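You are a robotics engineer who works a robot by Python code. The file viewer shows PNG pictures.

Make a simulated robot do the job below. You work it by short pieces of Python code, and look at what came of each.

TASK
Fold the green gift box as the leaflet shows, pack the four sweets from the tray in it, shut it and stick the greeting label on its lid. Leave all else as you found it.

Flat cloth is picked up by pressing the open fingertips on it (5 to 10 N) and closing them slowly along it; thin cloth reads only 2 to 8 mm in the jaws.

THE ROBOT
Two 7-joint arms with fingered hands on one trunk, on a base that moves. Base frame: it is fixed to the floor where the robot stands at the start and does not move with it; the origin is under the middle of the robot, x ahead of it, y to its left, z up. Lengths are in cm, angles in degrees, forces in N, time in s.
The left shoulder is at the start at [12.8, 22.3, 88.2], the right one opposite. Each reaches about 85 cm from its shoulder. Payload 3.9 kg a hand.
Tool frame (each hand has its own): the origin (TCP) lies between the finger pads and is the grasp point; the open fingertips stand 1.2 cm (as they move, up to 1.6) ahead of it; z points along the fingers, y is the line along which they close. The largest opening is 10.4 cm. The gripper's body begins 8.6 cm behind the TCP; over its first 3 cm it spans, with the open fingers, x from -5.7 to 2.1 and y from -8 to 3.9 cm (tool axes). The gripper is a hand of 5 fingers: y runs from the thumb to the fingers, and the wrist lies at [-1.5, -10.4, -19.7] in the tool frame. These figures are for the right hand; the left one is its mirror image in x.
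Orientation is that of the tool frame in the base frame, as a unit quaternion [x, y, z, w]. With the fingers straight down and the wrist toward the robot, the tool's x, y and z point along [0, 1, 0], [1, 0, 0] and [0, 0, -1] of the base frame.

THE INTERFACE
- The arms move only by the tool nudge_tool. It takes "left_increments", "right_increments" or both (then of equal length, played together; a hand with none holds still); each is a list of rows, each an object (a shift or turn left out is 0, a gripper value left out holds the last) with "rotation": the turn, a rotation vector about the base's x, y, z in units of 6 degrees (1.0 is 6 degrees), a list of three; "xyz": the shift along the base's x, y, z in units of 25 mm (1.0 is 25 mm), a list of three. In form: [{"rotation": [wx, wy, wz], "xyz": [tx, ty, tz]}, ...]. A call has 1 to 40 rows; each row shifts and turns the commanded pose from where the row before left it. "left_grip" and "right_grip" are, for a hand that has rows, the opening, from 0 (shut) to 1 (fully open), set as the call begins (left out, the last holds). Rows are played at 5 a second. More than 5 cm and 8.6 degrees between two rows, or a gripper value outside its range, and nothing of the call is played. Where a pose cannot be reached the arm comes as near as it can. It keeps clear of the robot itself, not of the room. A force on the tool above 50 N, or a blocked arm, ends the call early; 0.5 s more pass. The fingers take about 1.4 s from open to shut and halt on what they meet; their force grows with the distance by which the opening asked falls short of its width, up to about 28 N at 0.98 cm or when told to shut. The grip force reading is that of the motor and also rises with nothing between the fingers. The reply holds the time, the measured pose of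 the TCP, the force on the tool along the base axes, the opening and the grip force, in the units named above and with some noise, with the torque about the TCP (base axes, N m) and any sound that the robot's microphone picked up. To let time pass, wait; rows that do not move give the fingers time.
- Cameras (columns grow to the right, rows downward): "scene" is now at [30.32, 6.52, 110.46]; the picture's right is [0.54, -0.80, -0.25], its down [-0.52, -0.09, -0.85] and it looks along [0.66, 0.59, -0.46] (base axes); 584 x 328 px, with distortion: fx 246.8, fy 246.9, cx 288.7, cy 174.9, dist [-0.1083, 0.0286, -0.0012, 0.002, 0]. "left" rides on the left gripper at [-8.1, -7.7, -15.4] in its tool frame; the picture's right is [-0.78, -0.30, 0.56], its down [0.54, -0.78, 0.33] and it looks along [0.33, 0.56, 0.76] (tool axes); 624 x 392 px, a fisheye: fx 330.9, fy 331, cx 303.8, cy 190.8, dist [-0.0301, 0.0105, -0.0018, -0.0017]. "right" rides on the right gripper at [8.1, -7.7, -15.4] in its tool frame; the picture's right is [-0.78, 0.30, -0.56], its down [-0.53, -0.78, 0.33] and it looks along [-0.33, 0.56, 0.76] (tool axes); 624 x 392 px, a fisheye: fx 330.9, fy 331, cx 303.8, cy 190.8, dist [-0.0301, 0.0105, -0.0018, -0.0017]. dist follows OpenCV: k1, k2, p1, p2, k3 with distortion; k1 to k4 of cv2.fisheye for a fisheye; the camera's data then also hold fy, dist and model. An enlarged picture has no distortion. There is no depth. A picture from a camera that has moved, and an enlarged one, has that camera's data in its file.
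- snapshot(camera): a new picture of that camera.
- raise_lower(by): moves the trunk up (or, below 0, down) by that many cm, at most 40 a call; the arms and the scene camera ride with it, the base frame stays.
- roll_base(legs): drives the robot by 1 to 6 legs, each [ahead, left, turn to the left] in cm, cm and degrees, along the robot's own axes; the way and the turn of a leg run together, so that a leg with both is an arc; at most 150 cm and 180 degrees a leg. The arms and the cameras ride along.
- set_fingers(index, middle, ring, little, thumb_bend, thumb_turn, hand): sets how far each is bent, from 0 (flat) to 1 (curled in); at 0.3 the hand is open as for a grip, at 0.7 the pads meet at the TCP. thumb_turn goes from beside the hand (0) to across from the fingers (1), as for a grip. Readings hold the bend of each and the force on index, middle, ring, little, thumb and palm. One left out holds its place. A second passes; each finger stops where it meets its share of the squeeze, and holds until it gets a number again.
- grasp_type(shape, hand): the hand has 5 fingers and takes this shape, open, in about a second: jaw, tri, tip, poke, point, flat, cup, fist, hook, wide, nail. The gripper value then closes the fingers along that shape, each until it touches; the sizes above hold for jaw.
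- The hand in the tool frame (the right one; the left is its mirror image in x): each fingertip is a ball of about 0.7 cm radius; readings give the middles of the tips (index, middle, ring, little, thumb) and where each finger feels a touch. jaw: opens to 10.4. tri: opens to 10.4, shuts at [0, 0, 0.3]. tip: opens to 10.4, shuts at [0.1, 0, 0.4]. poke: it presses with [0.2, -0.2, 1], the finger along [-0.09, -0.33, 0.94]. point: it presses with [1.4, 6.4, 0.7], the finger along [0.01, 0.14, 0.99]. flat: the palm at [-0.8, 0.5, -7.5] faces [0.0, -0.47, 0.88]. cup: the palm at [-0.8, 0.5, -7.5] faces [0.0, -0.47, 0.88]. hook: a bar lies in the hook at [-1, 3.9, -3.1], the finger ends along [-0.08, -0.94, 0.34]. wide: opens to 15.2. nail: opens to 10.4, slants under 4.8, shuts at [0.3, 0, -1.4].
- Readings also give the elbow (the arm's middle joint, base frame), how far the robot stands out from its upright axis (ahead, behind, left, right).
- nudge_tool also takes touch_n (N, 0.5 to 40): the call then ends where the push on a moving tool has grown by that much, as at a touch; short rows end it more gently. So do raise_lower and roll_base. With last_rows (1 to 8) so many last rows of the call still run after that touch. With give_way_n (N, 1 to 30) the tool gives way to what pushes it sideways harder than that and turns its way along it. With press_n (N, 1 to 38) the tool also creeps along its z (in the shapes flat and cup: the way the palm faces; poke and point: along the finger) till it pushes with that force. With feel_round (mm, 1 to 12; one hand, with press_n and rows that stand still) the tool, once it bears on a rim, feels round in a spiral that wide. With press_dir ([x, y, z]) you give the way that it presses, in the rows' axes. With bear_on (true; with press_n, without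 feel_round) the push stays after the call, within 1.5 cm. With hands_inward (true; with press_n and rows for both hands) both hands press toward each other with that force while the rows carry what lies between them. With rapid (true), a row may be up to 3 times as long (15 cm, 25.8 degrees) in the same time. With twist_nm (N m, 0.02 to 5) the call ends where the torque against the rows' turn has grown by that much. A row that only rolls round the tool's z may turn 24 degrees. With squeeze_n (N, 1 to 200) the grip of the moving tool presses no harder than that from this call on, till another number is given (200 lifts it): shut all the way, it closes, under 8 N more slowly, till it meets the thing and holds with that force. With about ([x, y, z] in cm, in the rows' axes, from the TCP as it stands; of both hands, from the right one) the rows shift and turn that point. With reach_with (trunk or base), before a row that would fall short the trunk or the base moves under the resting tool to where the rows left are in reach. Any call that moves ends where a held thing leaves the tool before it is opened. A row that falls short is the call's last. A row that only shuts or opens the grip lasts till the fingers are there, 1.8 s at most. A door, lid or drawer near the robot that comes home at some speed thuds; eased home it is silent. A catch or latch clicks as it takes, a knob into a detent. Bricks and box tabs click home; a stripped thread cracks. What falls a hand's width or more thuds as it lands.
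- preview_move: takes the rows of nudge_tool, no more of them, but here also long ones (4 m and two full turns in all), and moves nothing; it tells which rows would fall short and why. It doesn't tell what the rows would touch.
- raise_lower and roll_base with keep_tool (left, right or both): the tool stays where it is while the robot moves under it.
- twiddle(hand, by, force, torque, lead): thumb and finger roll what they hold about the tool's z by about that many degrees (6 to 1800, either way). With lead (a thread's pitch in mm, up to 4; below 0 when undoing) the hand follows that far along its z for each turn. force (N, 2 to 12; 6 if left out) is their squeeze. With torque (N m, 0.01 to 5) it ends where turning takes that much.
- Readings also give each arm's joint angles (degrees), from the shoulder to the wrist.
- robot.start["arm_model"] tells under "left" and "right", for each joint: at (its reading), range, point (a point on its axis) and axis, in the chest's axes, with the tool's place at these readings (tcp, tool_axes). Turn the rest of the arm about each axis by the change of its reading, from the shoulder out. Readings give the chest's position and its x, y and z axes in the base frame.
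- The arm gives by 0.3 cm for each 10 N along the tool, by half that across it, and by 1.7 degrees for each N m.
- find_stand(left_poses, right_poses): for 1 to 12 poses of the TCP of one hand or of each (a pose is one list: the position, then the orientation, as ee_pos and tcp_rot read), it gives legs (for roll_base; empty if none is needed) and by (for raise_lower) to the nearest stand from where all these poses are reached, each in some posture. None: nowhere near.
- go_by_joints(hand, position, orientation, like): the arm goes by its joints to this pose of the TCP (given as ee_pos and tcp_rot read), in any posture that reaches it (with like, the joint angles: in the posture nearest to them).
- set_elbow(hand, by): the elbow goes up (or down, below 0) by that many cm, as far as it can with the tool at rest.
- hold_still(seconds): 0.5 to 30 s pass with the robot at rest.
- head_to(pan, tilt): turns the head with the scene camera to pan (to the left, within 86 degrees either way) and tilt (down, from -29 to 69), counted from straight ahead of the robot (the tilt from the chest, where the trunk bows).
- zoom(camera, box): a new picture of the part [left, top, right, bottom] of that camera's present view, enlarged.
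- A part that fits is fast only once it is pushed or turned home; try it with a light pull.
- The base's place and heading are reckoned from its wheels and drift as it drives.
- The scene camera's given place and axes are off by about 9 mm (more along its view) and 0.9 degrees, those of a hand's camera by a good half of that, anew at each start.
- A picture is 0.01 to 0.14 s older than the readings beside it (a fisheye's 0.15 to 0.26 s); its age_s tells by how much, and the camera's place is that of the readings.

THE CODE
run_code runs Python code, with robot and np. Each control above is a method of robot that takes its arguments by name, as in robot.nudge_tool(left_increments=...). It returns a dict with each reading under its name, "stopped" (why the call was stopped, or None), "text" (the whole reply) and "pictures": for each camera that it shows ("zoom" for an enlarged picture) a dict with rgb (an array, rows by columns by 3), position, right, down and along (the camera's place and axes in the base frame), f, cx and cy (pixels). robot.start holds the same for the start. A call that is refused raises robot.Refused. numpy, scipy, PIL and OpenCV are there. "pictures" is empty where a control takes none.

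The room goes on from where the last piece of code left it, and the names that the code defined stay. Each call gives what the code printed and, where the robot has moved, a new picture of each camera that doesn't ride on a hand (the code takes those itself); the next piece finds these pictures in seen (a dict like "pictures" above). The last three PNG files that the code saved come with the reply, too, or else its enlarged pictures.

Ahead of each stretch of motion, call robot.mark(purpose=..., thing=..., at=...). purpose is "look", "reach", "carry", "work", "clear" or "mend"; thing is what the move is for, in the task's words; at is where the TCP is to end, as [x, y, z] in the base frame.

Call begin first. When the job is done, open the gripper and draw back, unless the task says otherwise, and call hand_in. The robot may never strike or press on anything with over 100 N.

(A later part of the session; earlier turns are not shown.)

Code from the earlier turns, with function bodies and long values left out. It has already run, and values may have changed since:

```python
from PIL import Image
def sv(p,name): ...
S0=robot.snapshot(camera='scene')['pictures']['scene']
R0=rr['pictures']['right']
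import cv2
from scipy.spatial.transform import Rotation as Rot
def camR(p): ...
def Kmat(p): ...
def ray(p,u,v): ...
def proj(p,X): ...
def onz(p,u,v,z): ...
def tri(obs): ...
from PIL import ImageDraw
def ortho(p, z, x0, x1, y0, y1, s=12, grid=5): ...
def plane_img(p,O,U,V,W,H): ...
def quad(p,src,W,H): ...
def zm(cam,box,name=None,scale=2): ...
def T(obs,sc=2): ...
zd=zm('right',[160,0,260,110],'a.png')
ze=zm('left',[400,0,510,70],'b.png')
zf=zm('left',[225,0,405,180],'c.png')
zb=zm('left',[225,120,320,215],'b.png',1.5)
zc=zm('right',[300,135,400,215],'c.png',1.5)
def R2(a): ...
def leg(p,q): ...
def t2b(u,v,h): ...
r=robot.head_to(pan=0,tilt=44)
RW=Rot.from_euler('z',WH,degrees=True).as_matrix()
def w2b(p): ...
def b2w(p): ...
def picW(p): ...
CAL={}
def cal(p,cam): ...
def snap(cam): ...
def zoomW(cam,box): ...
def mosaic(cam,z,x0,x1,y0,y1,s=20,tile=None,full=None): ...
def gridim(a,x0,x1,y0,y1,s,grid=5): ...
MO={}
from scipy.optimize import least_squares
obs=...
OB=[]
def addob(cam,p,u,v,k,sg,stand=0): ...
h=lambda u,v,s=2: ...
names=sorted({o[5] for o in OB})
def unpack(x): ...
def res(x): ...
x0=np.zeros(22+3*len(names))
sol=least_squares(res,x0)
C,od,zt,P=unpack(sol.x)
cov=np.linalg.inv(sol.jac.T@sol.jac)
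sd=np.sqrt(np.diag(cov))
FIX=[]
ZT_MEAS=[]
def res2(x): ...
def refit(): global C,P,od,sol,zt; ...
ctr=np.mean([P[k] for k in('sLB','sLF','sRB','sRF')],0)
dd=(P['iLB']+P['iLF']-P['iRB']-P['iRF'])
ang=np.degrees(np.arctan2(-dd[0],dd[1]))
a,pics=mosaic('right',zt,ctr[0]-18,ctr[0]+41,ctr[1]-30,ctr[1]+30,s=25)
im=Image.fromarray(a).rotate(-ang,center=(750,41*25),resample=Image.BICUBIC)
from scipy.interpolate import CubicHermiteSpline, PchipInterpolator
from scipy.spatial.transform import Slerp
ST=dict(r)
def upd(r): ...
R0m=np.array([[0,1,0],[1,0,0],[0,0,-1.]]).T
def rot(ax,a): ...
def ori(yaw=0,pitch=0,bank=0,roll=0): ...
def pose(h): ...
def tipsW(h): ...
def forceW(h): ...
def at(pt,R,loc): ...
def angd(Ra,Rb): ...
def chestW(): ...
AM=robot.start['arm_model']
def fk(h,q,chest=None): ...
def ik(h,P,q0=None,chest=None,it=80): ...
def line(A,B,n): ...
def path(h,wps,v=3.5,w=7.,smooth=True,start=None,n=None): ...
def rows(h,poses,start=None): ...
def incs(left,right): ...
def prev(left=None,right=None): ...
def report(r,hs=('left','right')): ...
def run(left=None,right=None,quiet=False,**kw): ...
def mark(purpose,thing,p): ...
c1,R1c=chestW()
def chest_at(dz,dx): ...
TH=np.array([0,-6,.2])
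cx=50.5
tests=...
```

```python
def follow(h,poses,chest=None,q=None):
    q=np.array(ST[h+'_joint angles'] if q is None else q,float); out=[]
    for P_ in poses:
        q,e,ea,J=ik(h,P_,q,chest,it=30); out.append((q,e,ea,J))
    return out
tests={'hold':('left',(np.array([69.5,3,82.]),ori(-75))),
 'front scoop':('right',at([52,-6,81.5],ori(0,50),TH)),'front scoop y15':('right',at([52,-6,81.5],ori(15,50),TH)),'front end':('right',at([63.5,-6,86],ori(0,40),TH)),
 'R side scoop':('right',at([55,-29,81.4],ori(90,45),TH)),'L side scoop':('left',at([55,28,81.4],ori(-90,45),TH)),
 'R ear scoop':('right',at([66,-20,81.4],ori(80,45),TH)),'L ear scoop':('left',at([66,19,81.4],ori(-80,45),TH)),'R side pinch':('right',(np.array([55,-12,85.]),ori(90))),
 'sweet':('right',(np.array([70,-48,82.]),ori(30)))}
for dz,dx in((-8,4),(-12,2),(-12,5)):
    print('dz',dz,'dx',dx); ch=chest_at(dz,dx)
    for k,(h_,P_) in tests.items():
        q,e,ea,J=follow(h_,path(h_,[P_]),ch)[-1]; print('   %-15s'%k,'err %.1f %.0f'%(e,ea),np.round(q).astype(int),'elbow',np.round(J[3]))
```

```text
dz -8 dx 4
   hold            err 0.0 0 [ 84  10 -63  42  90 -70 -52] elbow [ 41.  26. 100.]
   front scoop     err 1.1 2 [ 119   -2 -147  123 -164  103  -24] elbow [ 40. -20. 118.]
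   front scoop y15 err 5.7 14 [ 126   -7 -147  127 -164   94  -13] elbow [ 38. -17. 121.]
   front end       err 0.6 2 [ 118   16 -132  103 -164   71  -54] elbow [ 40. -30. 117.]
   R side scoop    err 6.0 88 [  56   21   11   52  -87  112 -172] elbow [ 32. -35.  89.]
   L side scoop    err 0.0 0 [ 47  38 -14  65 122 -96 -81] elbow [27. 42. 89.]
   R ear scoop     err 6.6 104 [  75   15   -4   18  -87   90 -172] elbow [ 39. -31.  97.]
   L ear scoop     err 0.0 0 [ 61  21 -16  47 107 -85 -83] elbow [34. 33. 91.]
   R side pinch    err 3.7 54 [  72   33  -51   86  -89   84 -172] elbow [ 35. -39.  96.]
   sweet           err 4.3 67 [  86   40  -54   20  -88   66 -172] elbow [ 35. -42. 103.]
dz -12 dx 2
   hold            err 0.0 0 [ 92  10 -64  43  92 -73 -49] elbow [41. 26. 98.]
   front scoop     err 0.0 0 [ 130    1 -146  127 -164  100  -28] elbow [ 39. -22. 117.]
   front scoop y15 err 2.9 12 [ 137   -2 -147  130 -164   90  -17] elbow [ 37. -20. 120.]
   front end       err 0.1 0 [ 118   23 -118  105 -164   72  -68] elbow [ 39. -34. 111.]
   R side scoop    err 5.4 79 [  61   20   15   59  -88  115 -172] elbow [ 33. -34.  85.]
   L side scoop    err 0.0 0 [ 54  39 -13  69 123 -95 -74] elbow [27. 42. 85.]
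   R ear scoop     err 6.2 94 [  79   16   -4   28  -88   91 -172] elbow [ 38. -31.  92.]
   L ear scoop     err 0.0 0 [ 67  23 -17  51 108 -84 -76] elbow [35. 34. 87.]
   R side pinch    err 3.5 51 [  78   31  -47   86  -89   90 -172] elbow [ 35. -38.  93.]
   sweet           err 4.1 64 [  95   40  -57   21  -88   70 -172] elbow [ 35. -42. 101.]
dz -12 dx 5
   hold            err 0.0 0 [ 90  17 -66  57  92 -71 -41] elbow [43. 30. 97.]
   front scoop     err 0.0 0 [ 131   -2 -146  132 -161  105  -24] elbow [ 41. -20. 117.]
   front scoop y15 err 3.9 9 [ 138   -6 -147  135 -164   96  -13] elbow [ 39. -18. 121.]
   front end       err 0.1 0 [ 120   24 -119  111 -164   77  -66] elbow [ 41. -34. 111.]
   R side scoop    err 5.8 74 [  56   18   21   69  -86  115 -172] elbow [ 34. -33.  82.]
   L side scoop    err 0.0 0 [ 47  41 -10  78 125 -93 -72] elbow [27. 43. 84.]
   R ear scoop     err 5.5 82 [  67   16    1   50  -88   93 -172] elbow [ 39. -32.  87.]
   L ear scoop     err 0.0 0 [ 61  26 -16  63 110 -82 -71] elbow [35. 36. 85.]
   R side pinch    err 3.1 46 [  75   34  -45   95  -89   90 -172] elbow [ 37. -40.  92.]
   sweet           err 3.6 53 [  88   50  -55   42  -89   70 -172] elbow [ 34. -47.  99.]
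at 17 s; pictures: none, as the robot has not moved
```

```python
qf=np.array([100,20,-90,100,60,-90,80.])
for dz,dx in((-8,4),(-10,3)):
    print('dz',dz,'dx',dx); ch=chest_at(dz,dx)
    for k,(h_,P_) in tests.items():
        if h_!='right': continue
        best=None
        for q0 in (qf,[50,35,-15,65,58,-90,-70],[60,20,0,120,0,-90,150],[30,30,20,110,0,-60,90]):
            q,e,ea,J=ik(h_,P_,q0,ch,it=100); print('   %-15s'%k,'err %.1f %.0f'%(e,ea),np.round(q).astype(int),'elbow',np.round(J[3]))
```

```text
dz -8 dx 4
   front scoop     err 0.0 0 [ 39  26 -63 123 -41 -77  69] elbow [ 25. -35.  82.]
   front scoop     err 0.0 0 [ 19  10 -40 123 -45 -58  48] elbow [ 16. -27.  76.]
   front scoop     err 0.0 0 [ 28  19 -51 123 -44 -68  59] elbow [ 20. -32.  79.]
   front scoop     err 0.0 0 [ 22  14 -44 123 -45 -62  52] elbow [ 18. -29.  77.]
   front scoop y15 err 0.0 0 [ 49  38 -72 125 -32 -63  79] elbow [ 27. -41.  88.]
   front scoop y15 err 0.0 0 [ 14  10 -29 125 -20 -42  27] elbow [ 14. -27.  76.]
   front scoop y15 err 0.0 0 [ 33  31 -53 125 -31 -55  63] elbow [ 22. -38.  82.]
   front scoop y15 err 0.0 0 [ 23  23 -41 125 -28 -49  49] elbow [ 18. -34.  79.]
   front end       err 0.0 0 [ 71  26 -73 103  -7 -74  77] elbow [ 36. -35.  94.]
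   front end       err 0.0 0 [ 47  10 -40 103 -19 -67  45] elbow [ 30. -27.  83.]
   front end       err 0.0 0 [ 59  21 -56 103 -13 -72  62] elbow [ 33. -32.  88.]
   front end       err 0.0 0 [ 51  15 -46 103 -17 -69  51] elbow [ 31. -29.  85.]
   R side scoop    err 0.0 0 [ 76  56 -82  65 -13  80  76] elbow [ 27. -49. 100.]
   R side scoop    err 0.0 0 [ 48  38 -15  65 122 -96 -81] elbow [ 27. -42.  89.]
   R side scoop    err 0.0 0 [ 63  53 -56  65 -28  83  85] elbow [ 26. -48.  96.]
   R side scoop    err 0.0 0 [ 65  54 -61  65 -25  82  83] elbow [ 27. -48.  97.]
   R ear scoop     err 0.0 0 [ 81  36 -83  46 -12  69  79] elbow [ 35. -40.  99.]
   R ear scoop     err 0.0 0 [ 61  21 -13  46 104 -87 -82] elbow [ 34. -34.  91.]
   R ear scoop     err 0.0 0 [ 72  34 -58  46 -34  72  87] elbow [ 34. -39.  96.]
   R ear scoop     err 0.0 0 [ 75  35 -67  46 -26  71  85] elbow [ 35. -40.  97.]
   R side pinch    err 0.0 0 [ 81  40 -68  89 102 -73 -47] elbow [ 34. -42. 100.]
   R side pinch    err 0.0 0 [ 76  38 -60  89  97 -78 -46] elbow [ 34. -41.  98.]
   R side pinch    err 4.9 46 [132 -23 147  92 -95 -78 172] elbow [ 36. -11. 123.]
   R side pinch    err 0.0 0 [-56 147  45  89 -25  43 106] elbow [ 35. -39. 118.]
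   sweet           err 0.0 0 [ 83  43 -53  29  91 -67 -54] elbow [ 33. -43. 102.]
   sweet           err 0.0 0 [ 77  37 -19  29  61 -75 -56] elbow [ 34. -41. 100.]
   sweet           err 0.0 0 [ 80  40 -36  29  76 -71 -54] elbow [ 34. -43. 101.]
   sweet           err 0.0 0 [ 80  41 -39  29  79 -71 -54] elbow [ 34. -43. 101.]
dz -10 dx 3
   front scoop     err 0.0 0 [ 44  25 -62 125 -38 -79  66] elbow [ 26. -35.  81.]
   front scoop     err 0.0 0 [ 24  10 -41 125 -42 -62  45] elbow [ 17. -27.  74.]
   front scoop     err 0.0 0 [ 32  18 -50 125 -41 -70  55] elbow [ 21. -31.  77.]
   front scoop     err 0.0 0 [ 27  13 -44 125 -42 -65  49] elbow [ 19. -28.  75.]
   front scoop y15 err 0.0 0 [ 55  38 -71 127 -28 -66  77] elbow [ 28. -41.  87.]
   front scoop y15 err 0.0 0 [ 20  12 -31 127 -18 -47  28] elbow [ 16. -28.  74.]
   front scoop y15 err 0.0 0 [ 39  31 -54 127 -27 -58  61] elbow [ 23. -38.  81.]
   front scoop y15 err 0.0 0 [ 29  23 -42 127 -24 -53  47] elbow [ 20. -34.  77.]
   front end       err 0.0 0 [ 77  27 -74 104  -3 -76  76] elbow [ 37. -35.  94.]
   front end       err 0.0 0 [ 51  10 -39 104 -17 -70  44] elbow [ 31. -27.  82.]
   front end       err 0.0 0 [ 64  21 -57 104 -10 -74  61] elbow [ 34. -33.  88.]
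   front end       err 0.0 0 [ 55  15 -45 104 -14 -72  50] elbow [ 32. -29.  84.]
   R side scoop    err 0.0 0 [ 81  57 -82  67 -13  79  79] elbow [ 27. -49.  99.]
   R side scoop    err 0.0 0 [ 51  39 -14  67 123 -96 -78] elbow [ 27. -43.  87.]
   R side scoop    err 0.0 0 [ 67  54 -57  67 -27  82  87] elbow [ 26. -48.  95.]
   R side scoop    err 0.0 0 [ 69  55 -60  67 -25  82  86] elbow [ 26. -48.  96.]
   R ear scoop     err 0.0 0 [ 85  38 -83  49 -12  68  81] elbow [ 35. -41.  98.]
   R ear scoop     err 0.0 0 [ 64  21 -13  49 105 -86 -79] elbow [ 35. -34.  89.]
   R ear scoop     err 0.0 0 [ 75  35 -59  49 -33  71  90] elbow [ 34. -40.  95.]
   R ear scoop     err 0.0 0 [ 79  36 -68  49 -26  70  87] elbow [ 35. -40.  96.]
   R side pinch    err 0.0 0 [ 85  40 -68  89 103 -75 -45] elbow [ 34. -42.  99.]
   R side pinch    err 0.0 0 [ 81  39 -61  89  99 -79 -45] elbow [ 34. -42.  97.]
   R side pinch    err 5.0 47 [136 -23 146  92 -96 -80 172] elbow [ 35. -11. 122.]
   R side pinch    err 0.0 0 [-53 146  47  89 -27  46 109] elbow [ 35. -40. 117.]
   sweet           err 0.0 0 [ 87  43 -54  30  91 -69 -52] elbow [ 33. -44. 101.]
   sweet           err 0.0 0 [ 81  37 -21  30  62 -77 -54] elbow [ 34. -42.  98.]
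   sweet           err 0.0 0 [ 84  41 -38  30  77 -73 -52] elbow [ 34. -43.  99.]
   sweet           err 0.0 0 [ 84  41 -41  30  79 -72 -52] elbow [ 34. -43. 100.]
at 17 s; pictures: none, as the robot has not moved
```

```python
Pr=at([47.5,-6,88],ori(0,50),TH)
mark('reach','green gift box',Pr[0])
upd(robot.raise_lower(by=-8)); r=upd(robot.roll_base(legs=[[4,0,0]])); print(r['stopped'],r['robot x, y, heading'],chestW()[0],r['chest axes'])
q,e,ea,J=ik('right',Pr,[60,35,-80,125,-40,-85,85]); print(q,e,ea,J[3])
def joints_to(h,P_,like):
    r=upd(robot.go_by_joints(hand=h,position=[float(x) for x in w2b(P_[0])],orientation=[float(x) for x in Rot.from_matrix(RW@P_[1]).as_quat()],like=[float(x) for x in like])); report(r,[h]); print(r[h+'_joint angles'],b2w(r[h+'_elbow'])); return r
r=joints_to('right',Pr,q)
```

```text
None [103.71, -32.19, 107.8] [  4.66   0.07 109.81] [[-0.3029, 0.9454, -0.1203], [-0.9523, -0.3053, -0.0018], [-0.0384, 0.114, 0.9927]]
[ 27.81  17.18 -51.98 134.7  -41.11 -78.86  49.2 ] 2.1316282072803006e-14 1.909685946511394e-14 [ 21.13 -30.59  79.61]
t 25.4 stopped: None
  right p [51.26 -5.99 92.9 ] z [ 0.77 -0.   -0.64] y [0.64 0.   0.77] F [ 0.03 -0.22  0.9 ] w 10.36 ff [0.0, 0.1, 0.0, 0.0, 0.0, 0.0]
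[58.5, 30.2, -81.8, 134.5, -31.5, -98.2, 76.5] [ 31.6  -37.42  90.82]
at 25 s; pictures: scene
```

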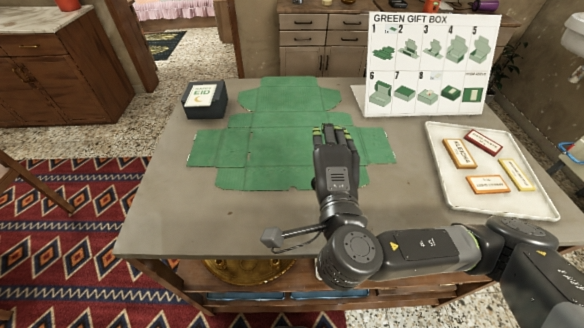

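```python
Pl=(np.array([69.8,3.2,85.5]),ori(-75))
mark('reach','green gift box',Pl[0])
pl=path('left',[(np.array([67,9,95.]),ori(-65)),Pl]); prev(left=pl)
r=run(left=pl,left_grip=0.8)
print(ST['left_fingertips'],ST['left_joint angles'])
def view(cam,pt,half,name=None,scale=1.5):
    f=snap(cam); uv=proj(f,pt)[0]; d=np.linalg.norm(np.array(pt)-f['position']); hw=max(half*f['f']/d,12); H,W=f['rgb'].shape[:2]
    asp=(.56 if cam=='scene' else 1.)
    box=[max(0,uv[0]-hw),max(0,uv[1]-hw*asp),min(W,uv[0]+hw),min(H,uv[1]+hw*asp)]
    if box[2]-box[0]<8 or box[3]-box[1]<8: print('not in view',cam,uv); return None
    p=zoomW(cam,box); p['scale']=scale
    if name: save(p,name)
    return p
def save(p,name,marks=None,lines=None,scale=None):
    s=scale or p.get('scale',2); p['scale']=s; im=Image.fromarray(p['rgb']); im=im.resize((int(im.width*s),int(im.height*s)),Image.BICUBIC); d=ImageDraw.Draw(im)
    for X in (marks if marks is not None else []):
        u,v=(proj(p,X)[0]+.5)*s; d.line([(u-6,v),(u+6,v)],fill=(255,0,0));d.line([(u,v-6),(u,v+6)],fill=(255,0,0))
    for L in (lines or []):
        L=np.array(L); L=np.vstack([np.linspace(a,b,8) for a,b in zip(L,L[1:])]); uv=(proj(p,L)+.5)*s
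        if np.abs(uv).max()<8000: d.line([tuple(x) for x in uv],fill=(255,60,255),width=1)
    im.save(name)
def px(p,u,v): s=p['scale']; return (p,u/s-.5,v/s-.5)
pa=snap('left'); save(pa,'a.png',tipsW('right'),scale=2)
pb=view('right',tipsW('right')[4],3.5); save(pb,'b.png',[tipsW('right')[4]])
pc=view('scene',pose('left')[0]+[0,0,7],25,scale=2.5); save(pc,'c.png',tipsW('left'))
```

```text
PREVIEW every row is in reach
left fingertips at the last pose, as now bent (base frame): [[85.9, 31.7, 85.1], [85.1, 33.2, 85.0], [84.2, 34.7, 85.4], [83.2, 35.7, 87.3], [75.7, 25.8, 85.2]]
t 29.9 stopped: None
  >> left joints allow a turn about the tool's z of: [10.0, -140.0]
  left p [69.84  3.26 85.47] z [ 0.  0. -1.] y [ 0.26 -0.97 -0.  ] F [ 0.13 -0.25 -0.9 ] w 8.38 ff [0.1, 0.1, 0.0, 0.0, 0.0, 0.1]
[[-0.56, 4.89, 0.38], [1.1, 4.78, 0.37], [2.73, 5.07, -0.04], [4.15, 5.06, -1.49], [-0.05, -4.93, 0.32]] [85.1, 10.2, -66.4, 41.6, 93.8, -70.0, -50.8]
at 30 s; pictures: scene, a.png, b.png, c.png
```

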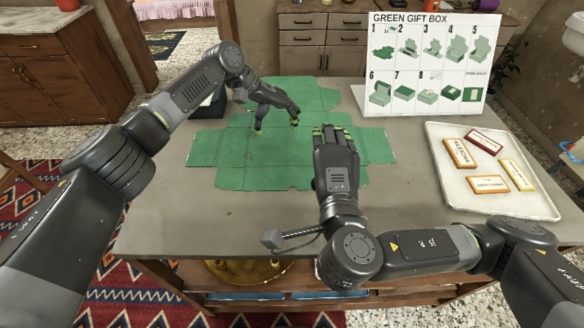

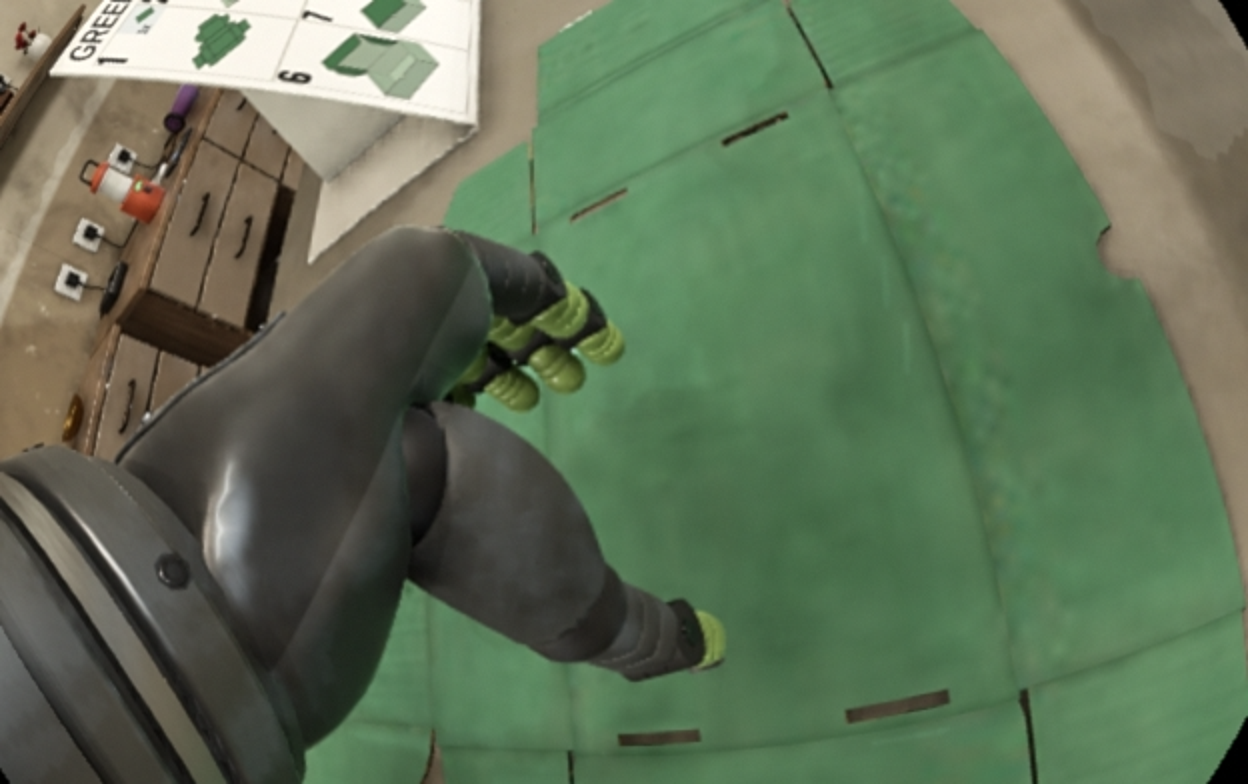

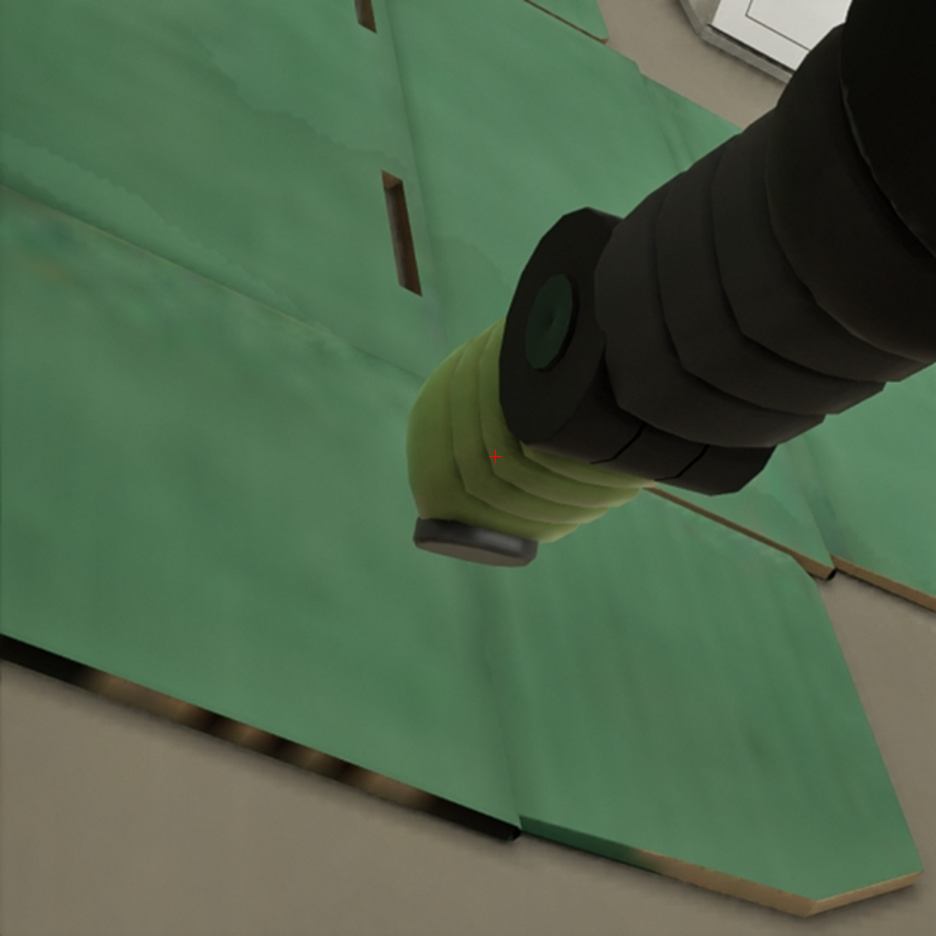

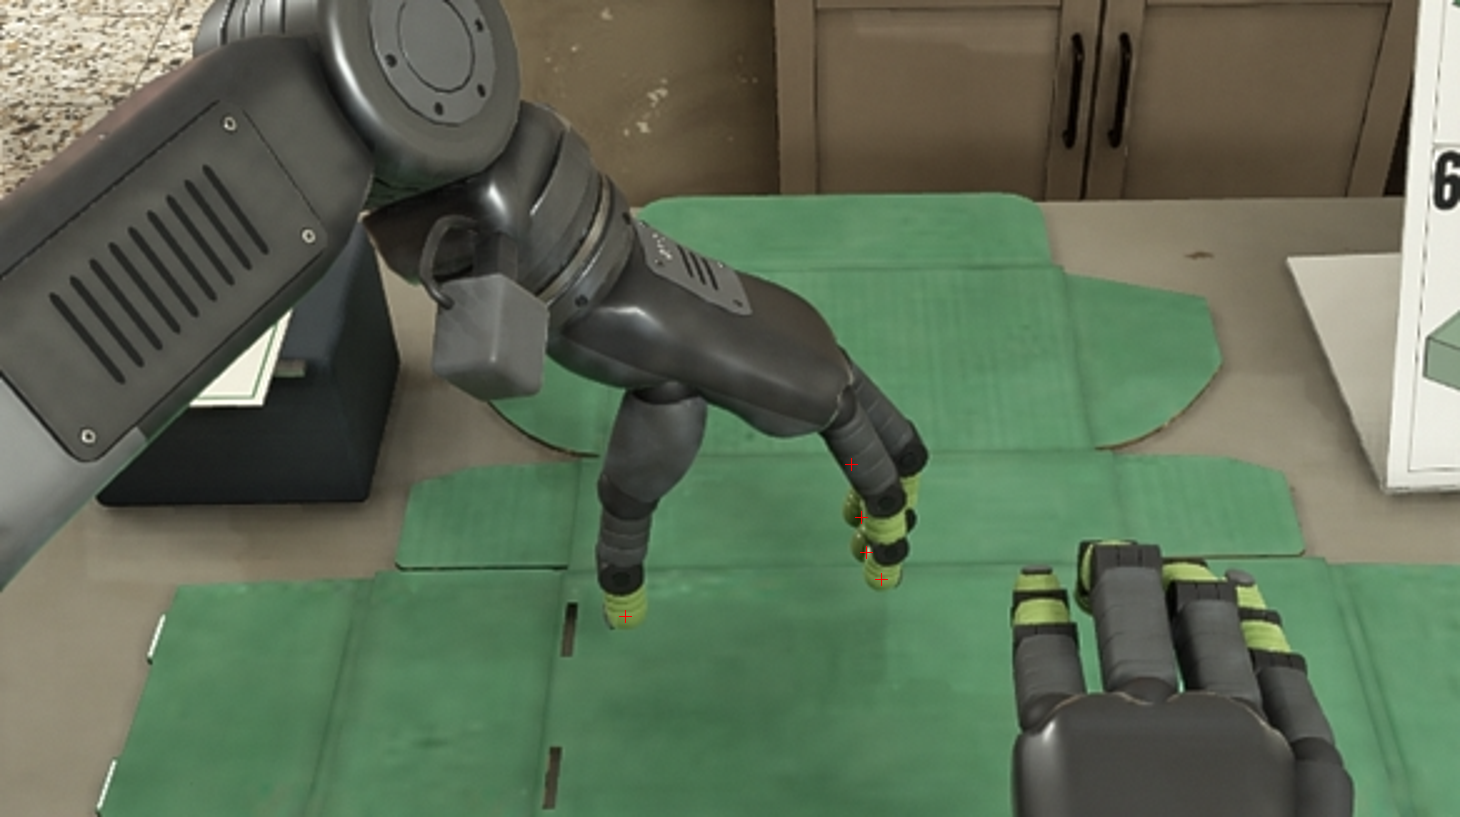

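```python
p,R=pose('left'); t=tipsW('left')
# view resampled in the tool's y-z plane through the thumb
def planeview(pic,O,U,V,a0,a1,b0,b1,s,grid=1):
    W=int((a1-a0)*s);H=int((b1-b0)*s); A,B=np.meshgrid(a0+(np.arange(W)+.5)/s,b0+(np.arange(H)+.5)/s)
    uv=proj(pic,O+A.reshape(-1,1)*U+B.reshape(-1,1)*V).astype(np.float32)
    im=Image.fromarray(cv2.remap(pic['rgb'],uv[:,0].reshape(H,W),uv[:,1].reshape(H,W),cv2.INTER_CUBIC)); d=ImageDraw.Draw(im,'RGBA')
    for a in np.arange(np.ceil(a0/grid)*grid,a1,grid): d.line([((a-a0)*s,0),((a-a0)*s,H)],fill=(255,255,0,50)); d.text(((a-a0)*s+2,2),'%g'%a,fill=(255,0,0))
    for b in np.arange(np.ceil(b0/grid)*grid,b1,grid): d.line([(0,(b-b0)*s),(W,(b-b0)*s)],fill=(255,255,0,50)); d.text((2,(b-b0)*s),'%g'%b,fill=(255,0,0))
    return im
pa=view('scene',t[4]+[0,0,1],4,scale=2.5); save(pa,'a.png',[t[4]])
pb=view('left',t[4],2.5); save(pb,'b.png',[t[4]])
pc=view('right',t[4],4); 
if pc: save(pc,'c.png',[t[4]])
```

```text
at 30 s; pictures: a.png, b.png, c.png
```

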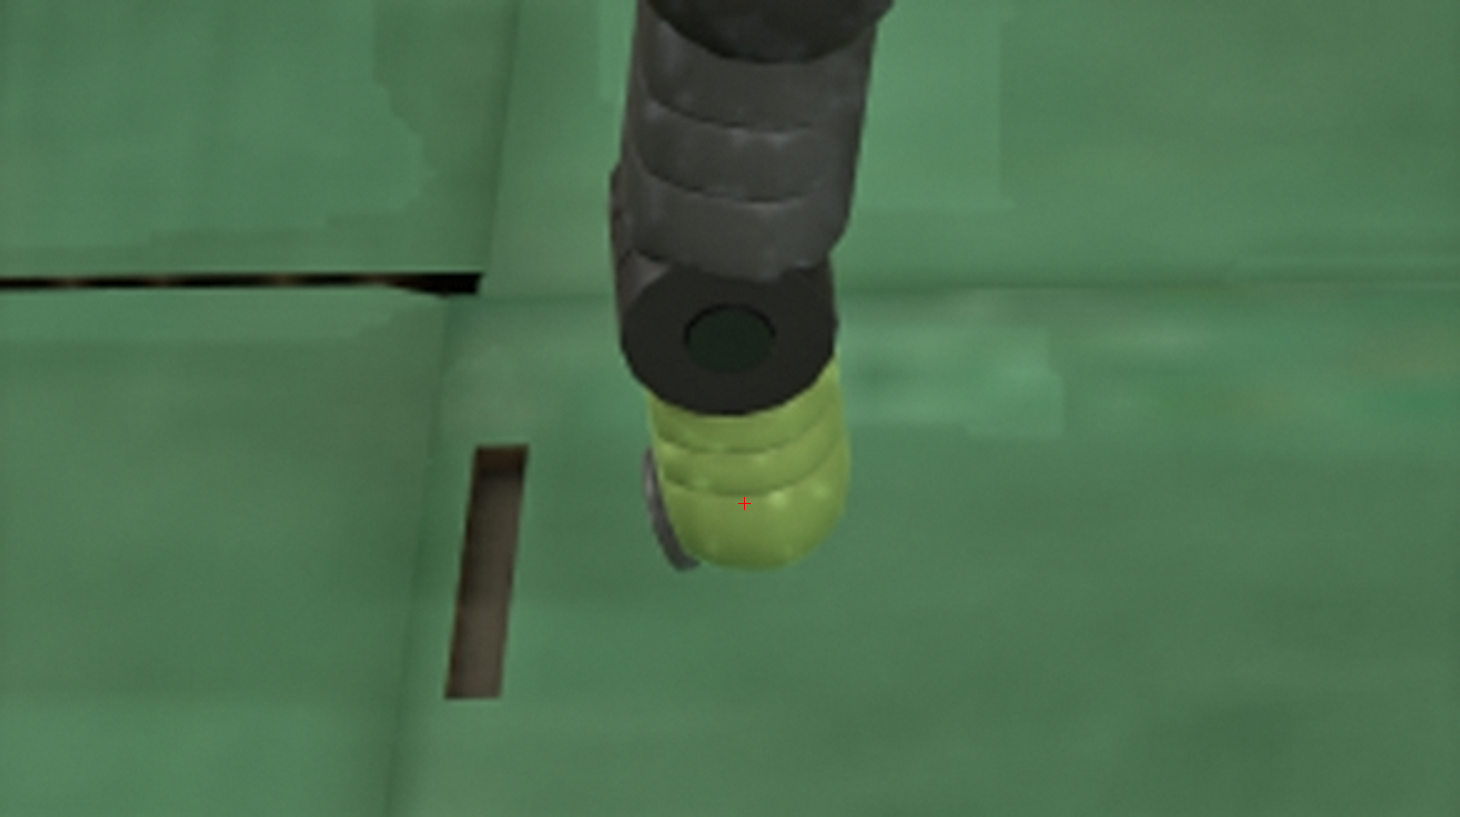

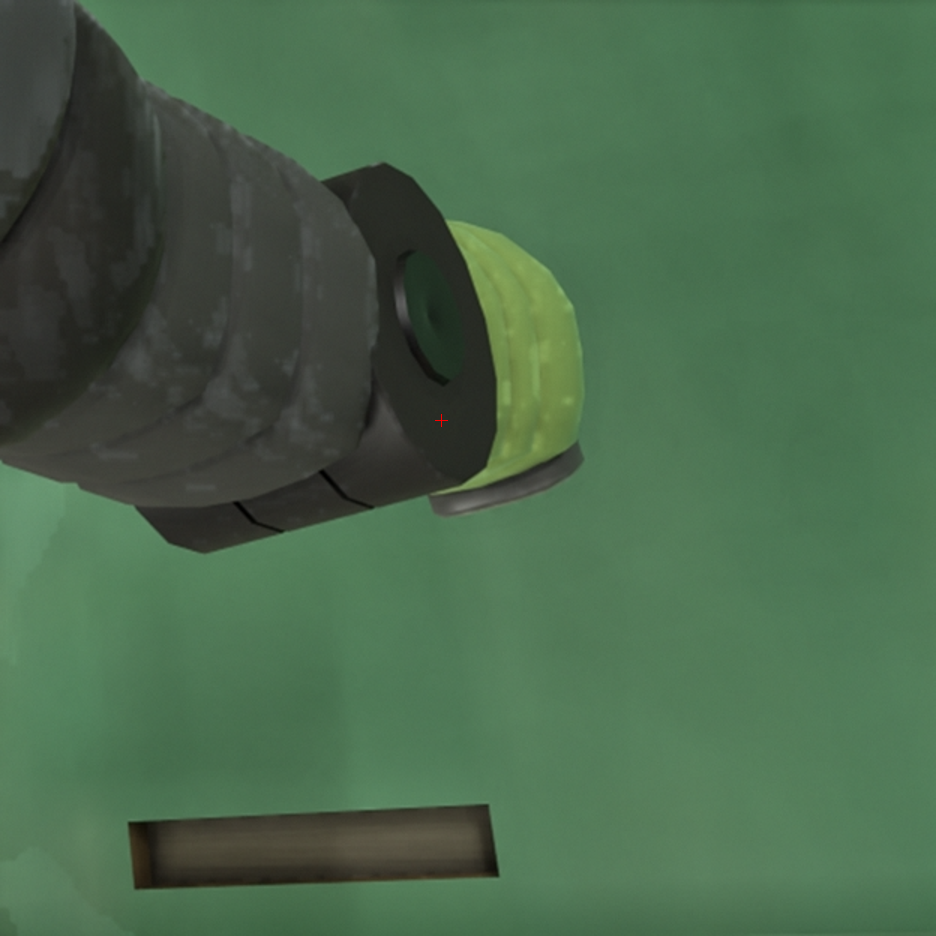

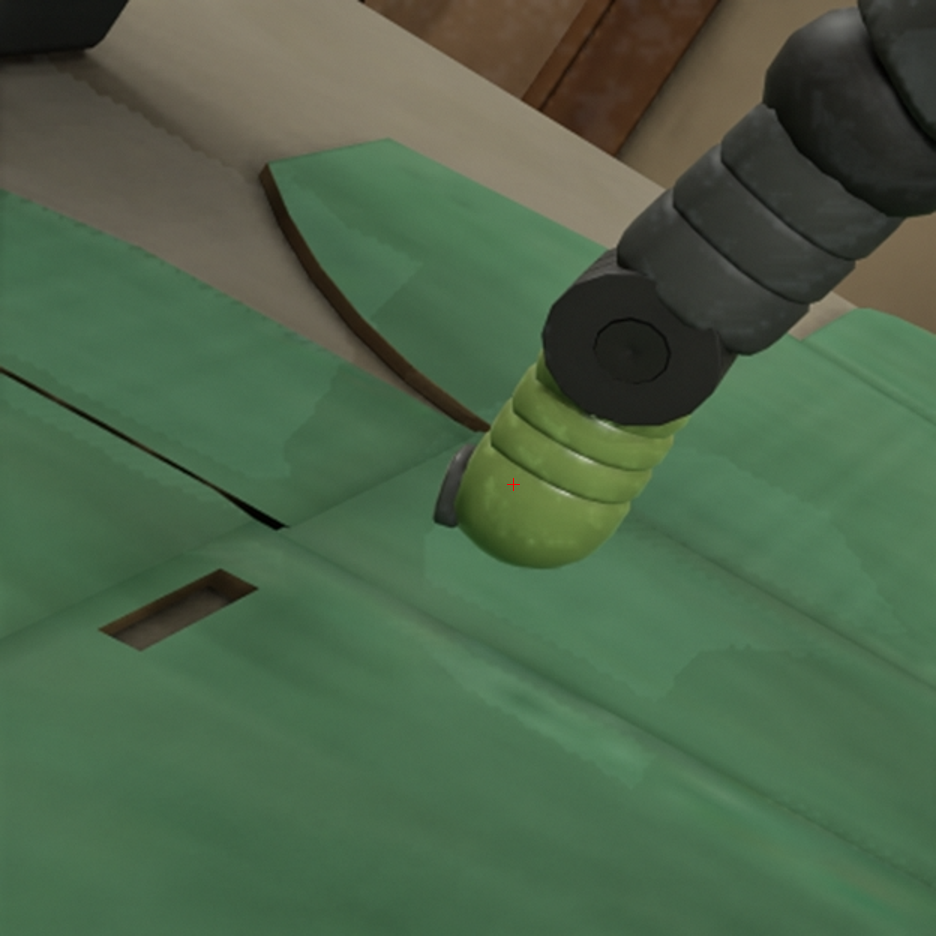

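```python
def shift(h,d,n,start=None):
    p,R=start or pose(h); return line((p,R),(p+np.array(d,float),R),n)
def still(h,n): return [pose(h)]*n
mark('work','green gift box: hold the base down',[69.8,3.2,81.9])
r=run(left=shift('left',[0,0,-2.6],3)+shift('left',[0,0,-1.8],6,start=(pose('left')[0]+[0,0,-2.6],pose('left')[1])),touch_n=2.5)
print(tipsW('left'))
r=run(left=still('left',4),press_n=10,bear_on=True)
print(tipsW('left'))
mark('reach','green gift box: front wall',[52,-5,82])
r=upd(robot.grasp_type(shape='nail',hand='right')); report(r,['right']); print(ST['right_fingertips'])
```

```text
t 32.8 stopped: stopped in row 9 (left hand): the force on the tool changed by as much as was asked; the commanded pose now lies on the row's line, as far along as the tool got
  >> left_touch: [-, [0.71, 5.02, 1.22], -, -, -]
  >> left joints allow a turn about the tool's z of: [10.0, -140.0]
  >> stopped in row 9 (left hand): the force on the tool changed by as much as was asked; the commanded pose now lies on the row's line, as far along as the tool got
  left p [69.64  2.93 81.54] z [ 0.  0. -1.] y [ 0.26 -0.97 -0.  ] F [ 0.54 -0.28  0.3 ] w 8.38 ff [0.1, 0.3, 0.0, 0.0, 0.0, 0.0]
[[70.38 -1.93 81.16]
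 [71.93 -1.54 81.2 ]
 [73.6  -1.25 81.59]
 [74.96 -0.87 83.05]
 [68.31  7.68 81.22]]
t 34.2 stopped: None
  >> left_mean force: [-0.15, -0.68, 7.63]
  >> left_still pressing with: 10
  >> left_touch: [-, [0.79, 4.89, 1.09], -, -, [-0.3, -5.54, 0.98]]
  >> right_mean force: [-0.05, 0.07, -0.06]
  >> left joints allow a turn about the tool's z of: [10.0, -140.0]
  left p [69.77  2.94 81.23] z [ 0.01 -0.01 -1.  ] y [ 0.26 -0.96  0.01] F [-1.72  0.87 10.1 ] w 8.1 ff [0.1, 9.2, 0.0, 0.1, 0.7, 0.0]
[[70.52 -1.93 80.9 ]
 [72.11 -1.42 81.  ]
 [73.73 -1.23 81.34]
 [75.09 -0.84 82.8 ]
 [68.5   7.8  80.83]]
t 35.1 stopped: None
  >> left_still pressing with: 10
  >> left_touch: [-, [0.8, 4.9, 1.15], -, -, [-0.28, -5.38, 1.14]]
  right p [51.12 -6.12 92.68] z [ 0.77 -0.   -0.64] y [0.64 0.   0.77] F [-0.12 -0.38  0.3 ] w 9.79 ff [0.0, 0.0, 0.1, 0.0, 0.0, 0.1]
[[-0.04, 5.84, 0.21], [-0.85, -0.32, -4.46], [-2.55, -0.72, -4.92], [-3.65, -0.9, -5.64], [-0.07, -5.89, 0.22]]
at 35 s; pictures: scene
```

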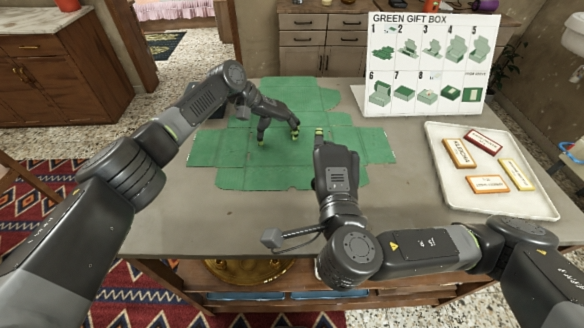

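```python
ZT_MEAS.append(80.3); refit()
ZB=80.3
ctr=np.mean([P[k] for k in('sLB','sLF','sRB','sRF')],0); dd=(P['iLB']+P['iLF']-P['iRB']-P['iRF']); ang=np.degrees(np.arctan2(-dd[0],dd[1])); print(ctr,ang)
k=np.linalg.norm(P['sLB']-P['sRB'])/23.14; print('scale',k)
# blank model: panels with parent, hinge point, hinge axis (positive = fold up/in), outline in flat blank frame
def mir(pl,s): return [(x,y*s) for x,y in pl]
PAN={}
PAN['base']=(None,None,None,[(-7.87,-12.15),(7.87,-12.15),(7.87,12.15),(-7.87,12.15)])
PAN['front']=('base',(-7.87,0),(0,1,0),[(-7.87,-11.9),(-15.6,-11.9),(-15.6,-1.1),(-14.5,0),(-15.6,1.1),(-15.6,11.9),(-7.87,11.9)])
PAN['rear']=('base',(7.87,0),(0,-1,0),[(7.87,-11.9),(15.65,-11.9),(15.65,11.9),(7.87,11.9)])
PAN['lid']=('rear',(15.65,0),(0,-1,0),[(15.65,-11.15),(30.9,-11.15),(30.9,11.15),(15.65,11.15)])
PAN['tuck']=('lid',(30.9,0),(0,-1,0),[(30.9,-10.7),(36.4,-10.7),(37.6,-10.1),(38.1,-8.8),(38.1,8.8),(37.6,10.1),(36.4,10.7),(30.9,10.7)])
ear=[(8.2,11.9),(8.2,18.9),(8.6,19.25),(13.85,19.25),(15.05,16.75),(15.4,11.9)]
for n_,s in(('L',1),('R',-1)):
    PAN['fe'+n_]=('front',(0,11.9*s),(s,0,0),mir([(-x,y) for x,y in ear],s))
    PAN['re'+n_]=('rear',(0,11.9*s),(s,0,0),mir(ear,s))
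    PAN['dust'+n_]=('lid',(0,11.15*s),(s,0,0),mir([(15.85,11.15),(16.1,12.4),(17.3,14.4),(19.4,16.3),(22.3,17.95),(27.9,17.95),(30.3,11.15)],s))
    PAN['side'+n_]=('base',(0,12.15*s),(s,0,0),mir([(-8,12.15),(-8,19.95),(8,19.95),(8,12.15)],s))
    PAN['spine'+n_]=('side'+n_,(0,19.95*s),(s,0,0),mir([(-7.6,19.95),(-7.6,20.55),(7.6,20.55),(7.6,19.95)],s))
    PAN['in'+n_]=('spine'+n_,(0,20.55*s),(s,0,0),mir([(-7.6,20.55),(-7.3,28.1),(-5.7,28.1),(-5.5,28.35),(-2.8,28.35),(-2.6,28.1),(2.6,28.1),(2.8,28.35),(5.5,28.35),(5.7,28.1),(7.3,28.1),(7.6,20.55)],s))
SC=float(k)
BX=dict(x=ctr[0],y=ctr[1],z=ZB-.1,yaw=ang,**{n_:0. for n_ in PAN if n_!='base'})
def panT(n_,B=None):
    B=B or BX
    if n_=='base': return rot('z',B['yaw'])@rot('y',B.get('tip',0))@rot('x',B.get('tilt',0)),np.array([B['x'],B['y'],B['z']])
    par,hp,ax,_=PAN[n_]; R,t=panT(par,B); Ri=rot(ax,B[n_]); hp=np.array([hp[0],hp[1],0.])*SC
    return R@Ri,t+R@(hp-Ri@hp)
def pp(n_,x,y,z=0,B=None,**ch):
    B=dict(B or BX,**ch); R,t=panT(n_,B); return t+R@np.array([x*SC,y*SC,z])
def outlines(B=None,z=0.):
    out=[[pp(n_,x,y,z,B) for x,y in PAN[n_][3]+PAN[n_][3][:1]] for n_ in PAN]
    for s in(1,-1):
        for a in(1,-1): out.append([pp('base',a*x,s*y,.1,B) for x,y in((2.55,11.3),(5.75,11.3),(5.75,11.75),(2.55,11.75),(2.55,11.3))])
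    return out
pa=view('scene',[BX['x']+3,BX['y'],ZB],34,scale=2.7); save(pa,'a.png',lines=outlines(z=.1))
pb=snap('left'); save(pb,'b.png',lines=outlines(z=.1),scale=2.4)
pc=snap('right'); save(pc,'c.png',tipsW('left'),lines=outlines(z=.1),scale=2.4)
```

```text
cost 29.10701093474734 zt 80.31769806015568
scene [-0.02  0.26 -0.09] [-0.38 -0.1  -0.73]
left [-0.7   0.2   0.14] [ 0.66 -0.19 -0.05]
right [ 0.04  0.3  -0.59] [-0.05 -0.04 -0.2 ]
[68.73 -0.72 80.32] 0.5099977687787036
scale 1.0055599170946565
at 41 s; pictures: a.png, b.png, c.png
```

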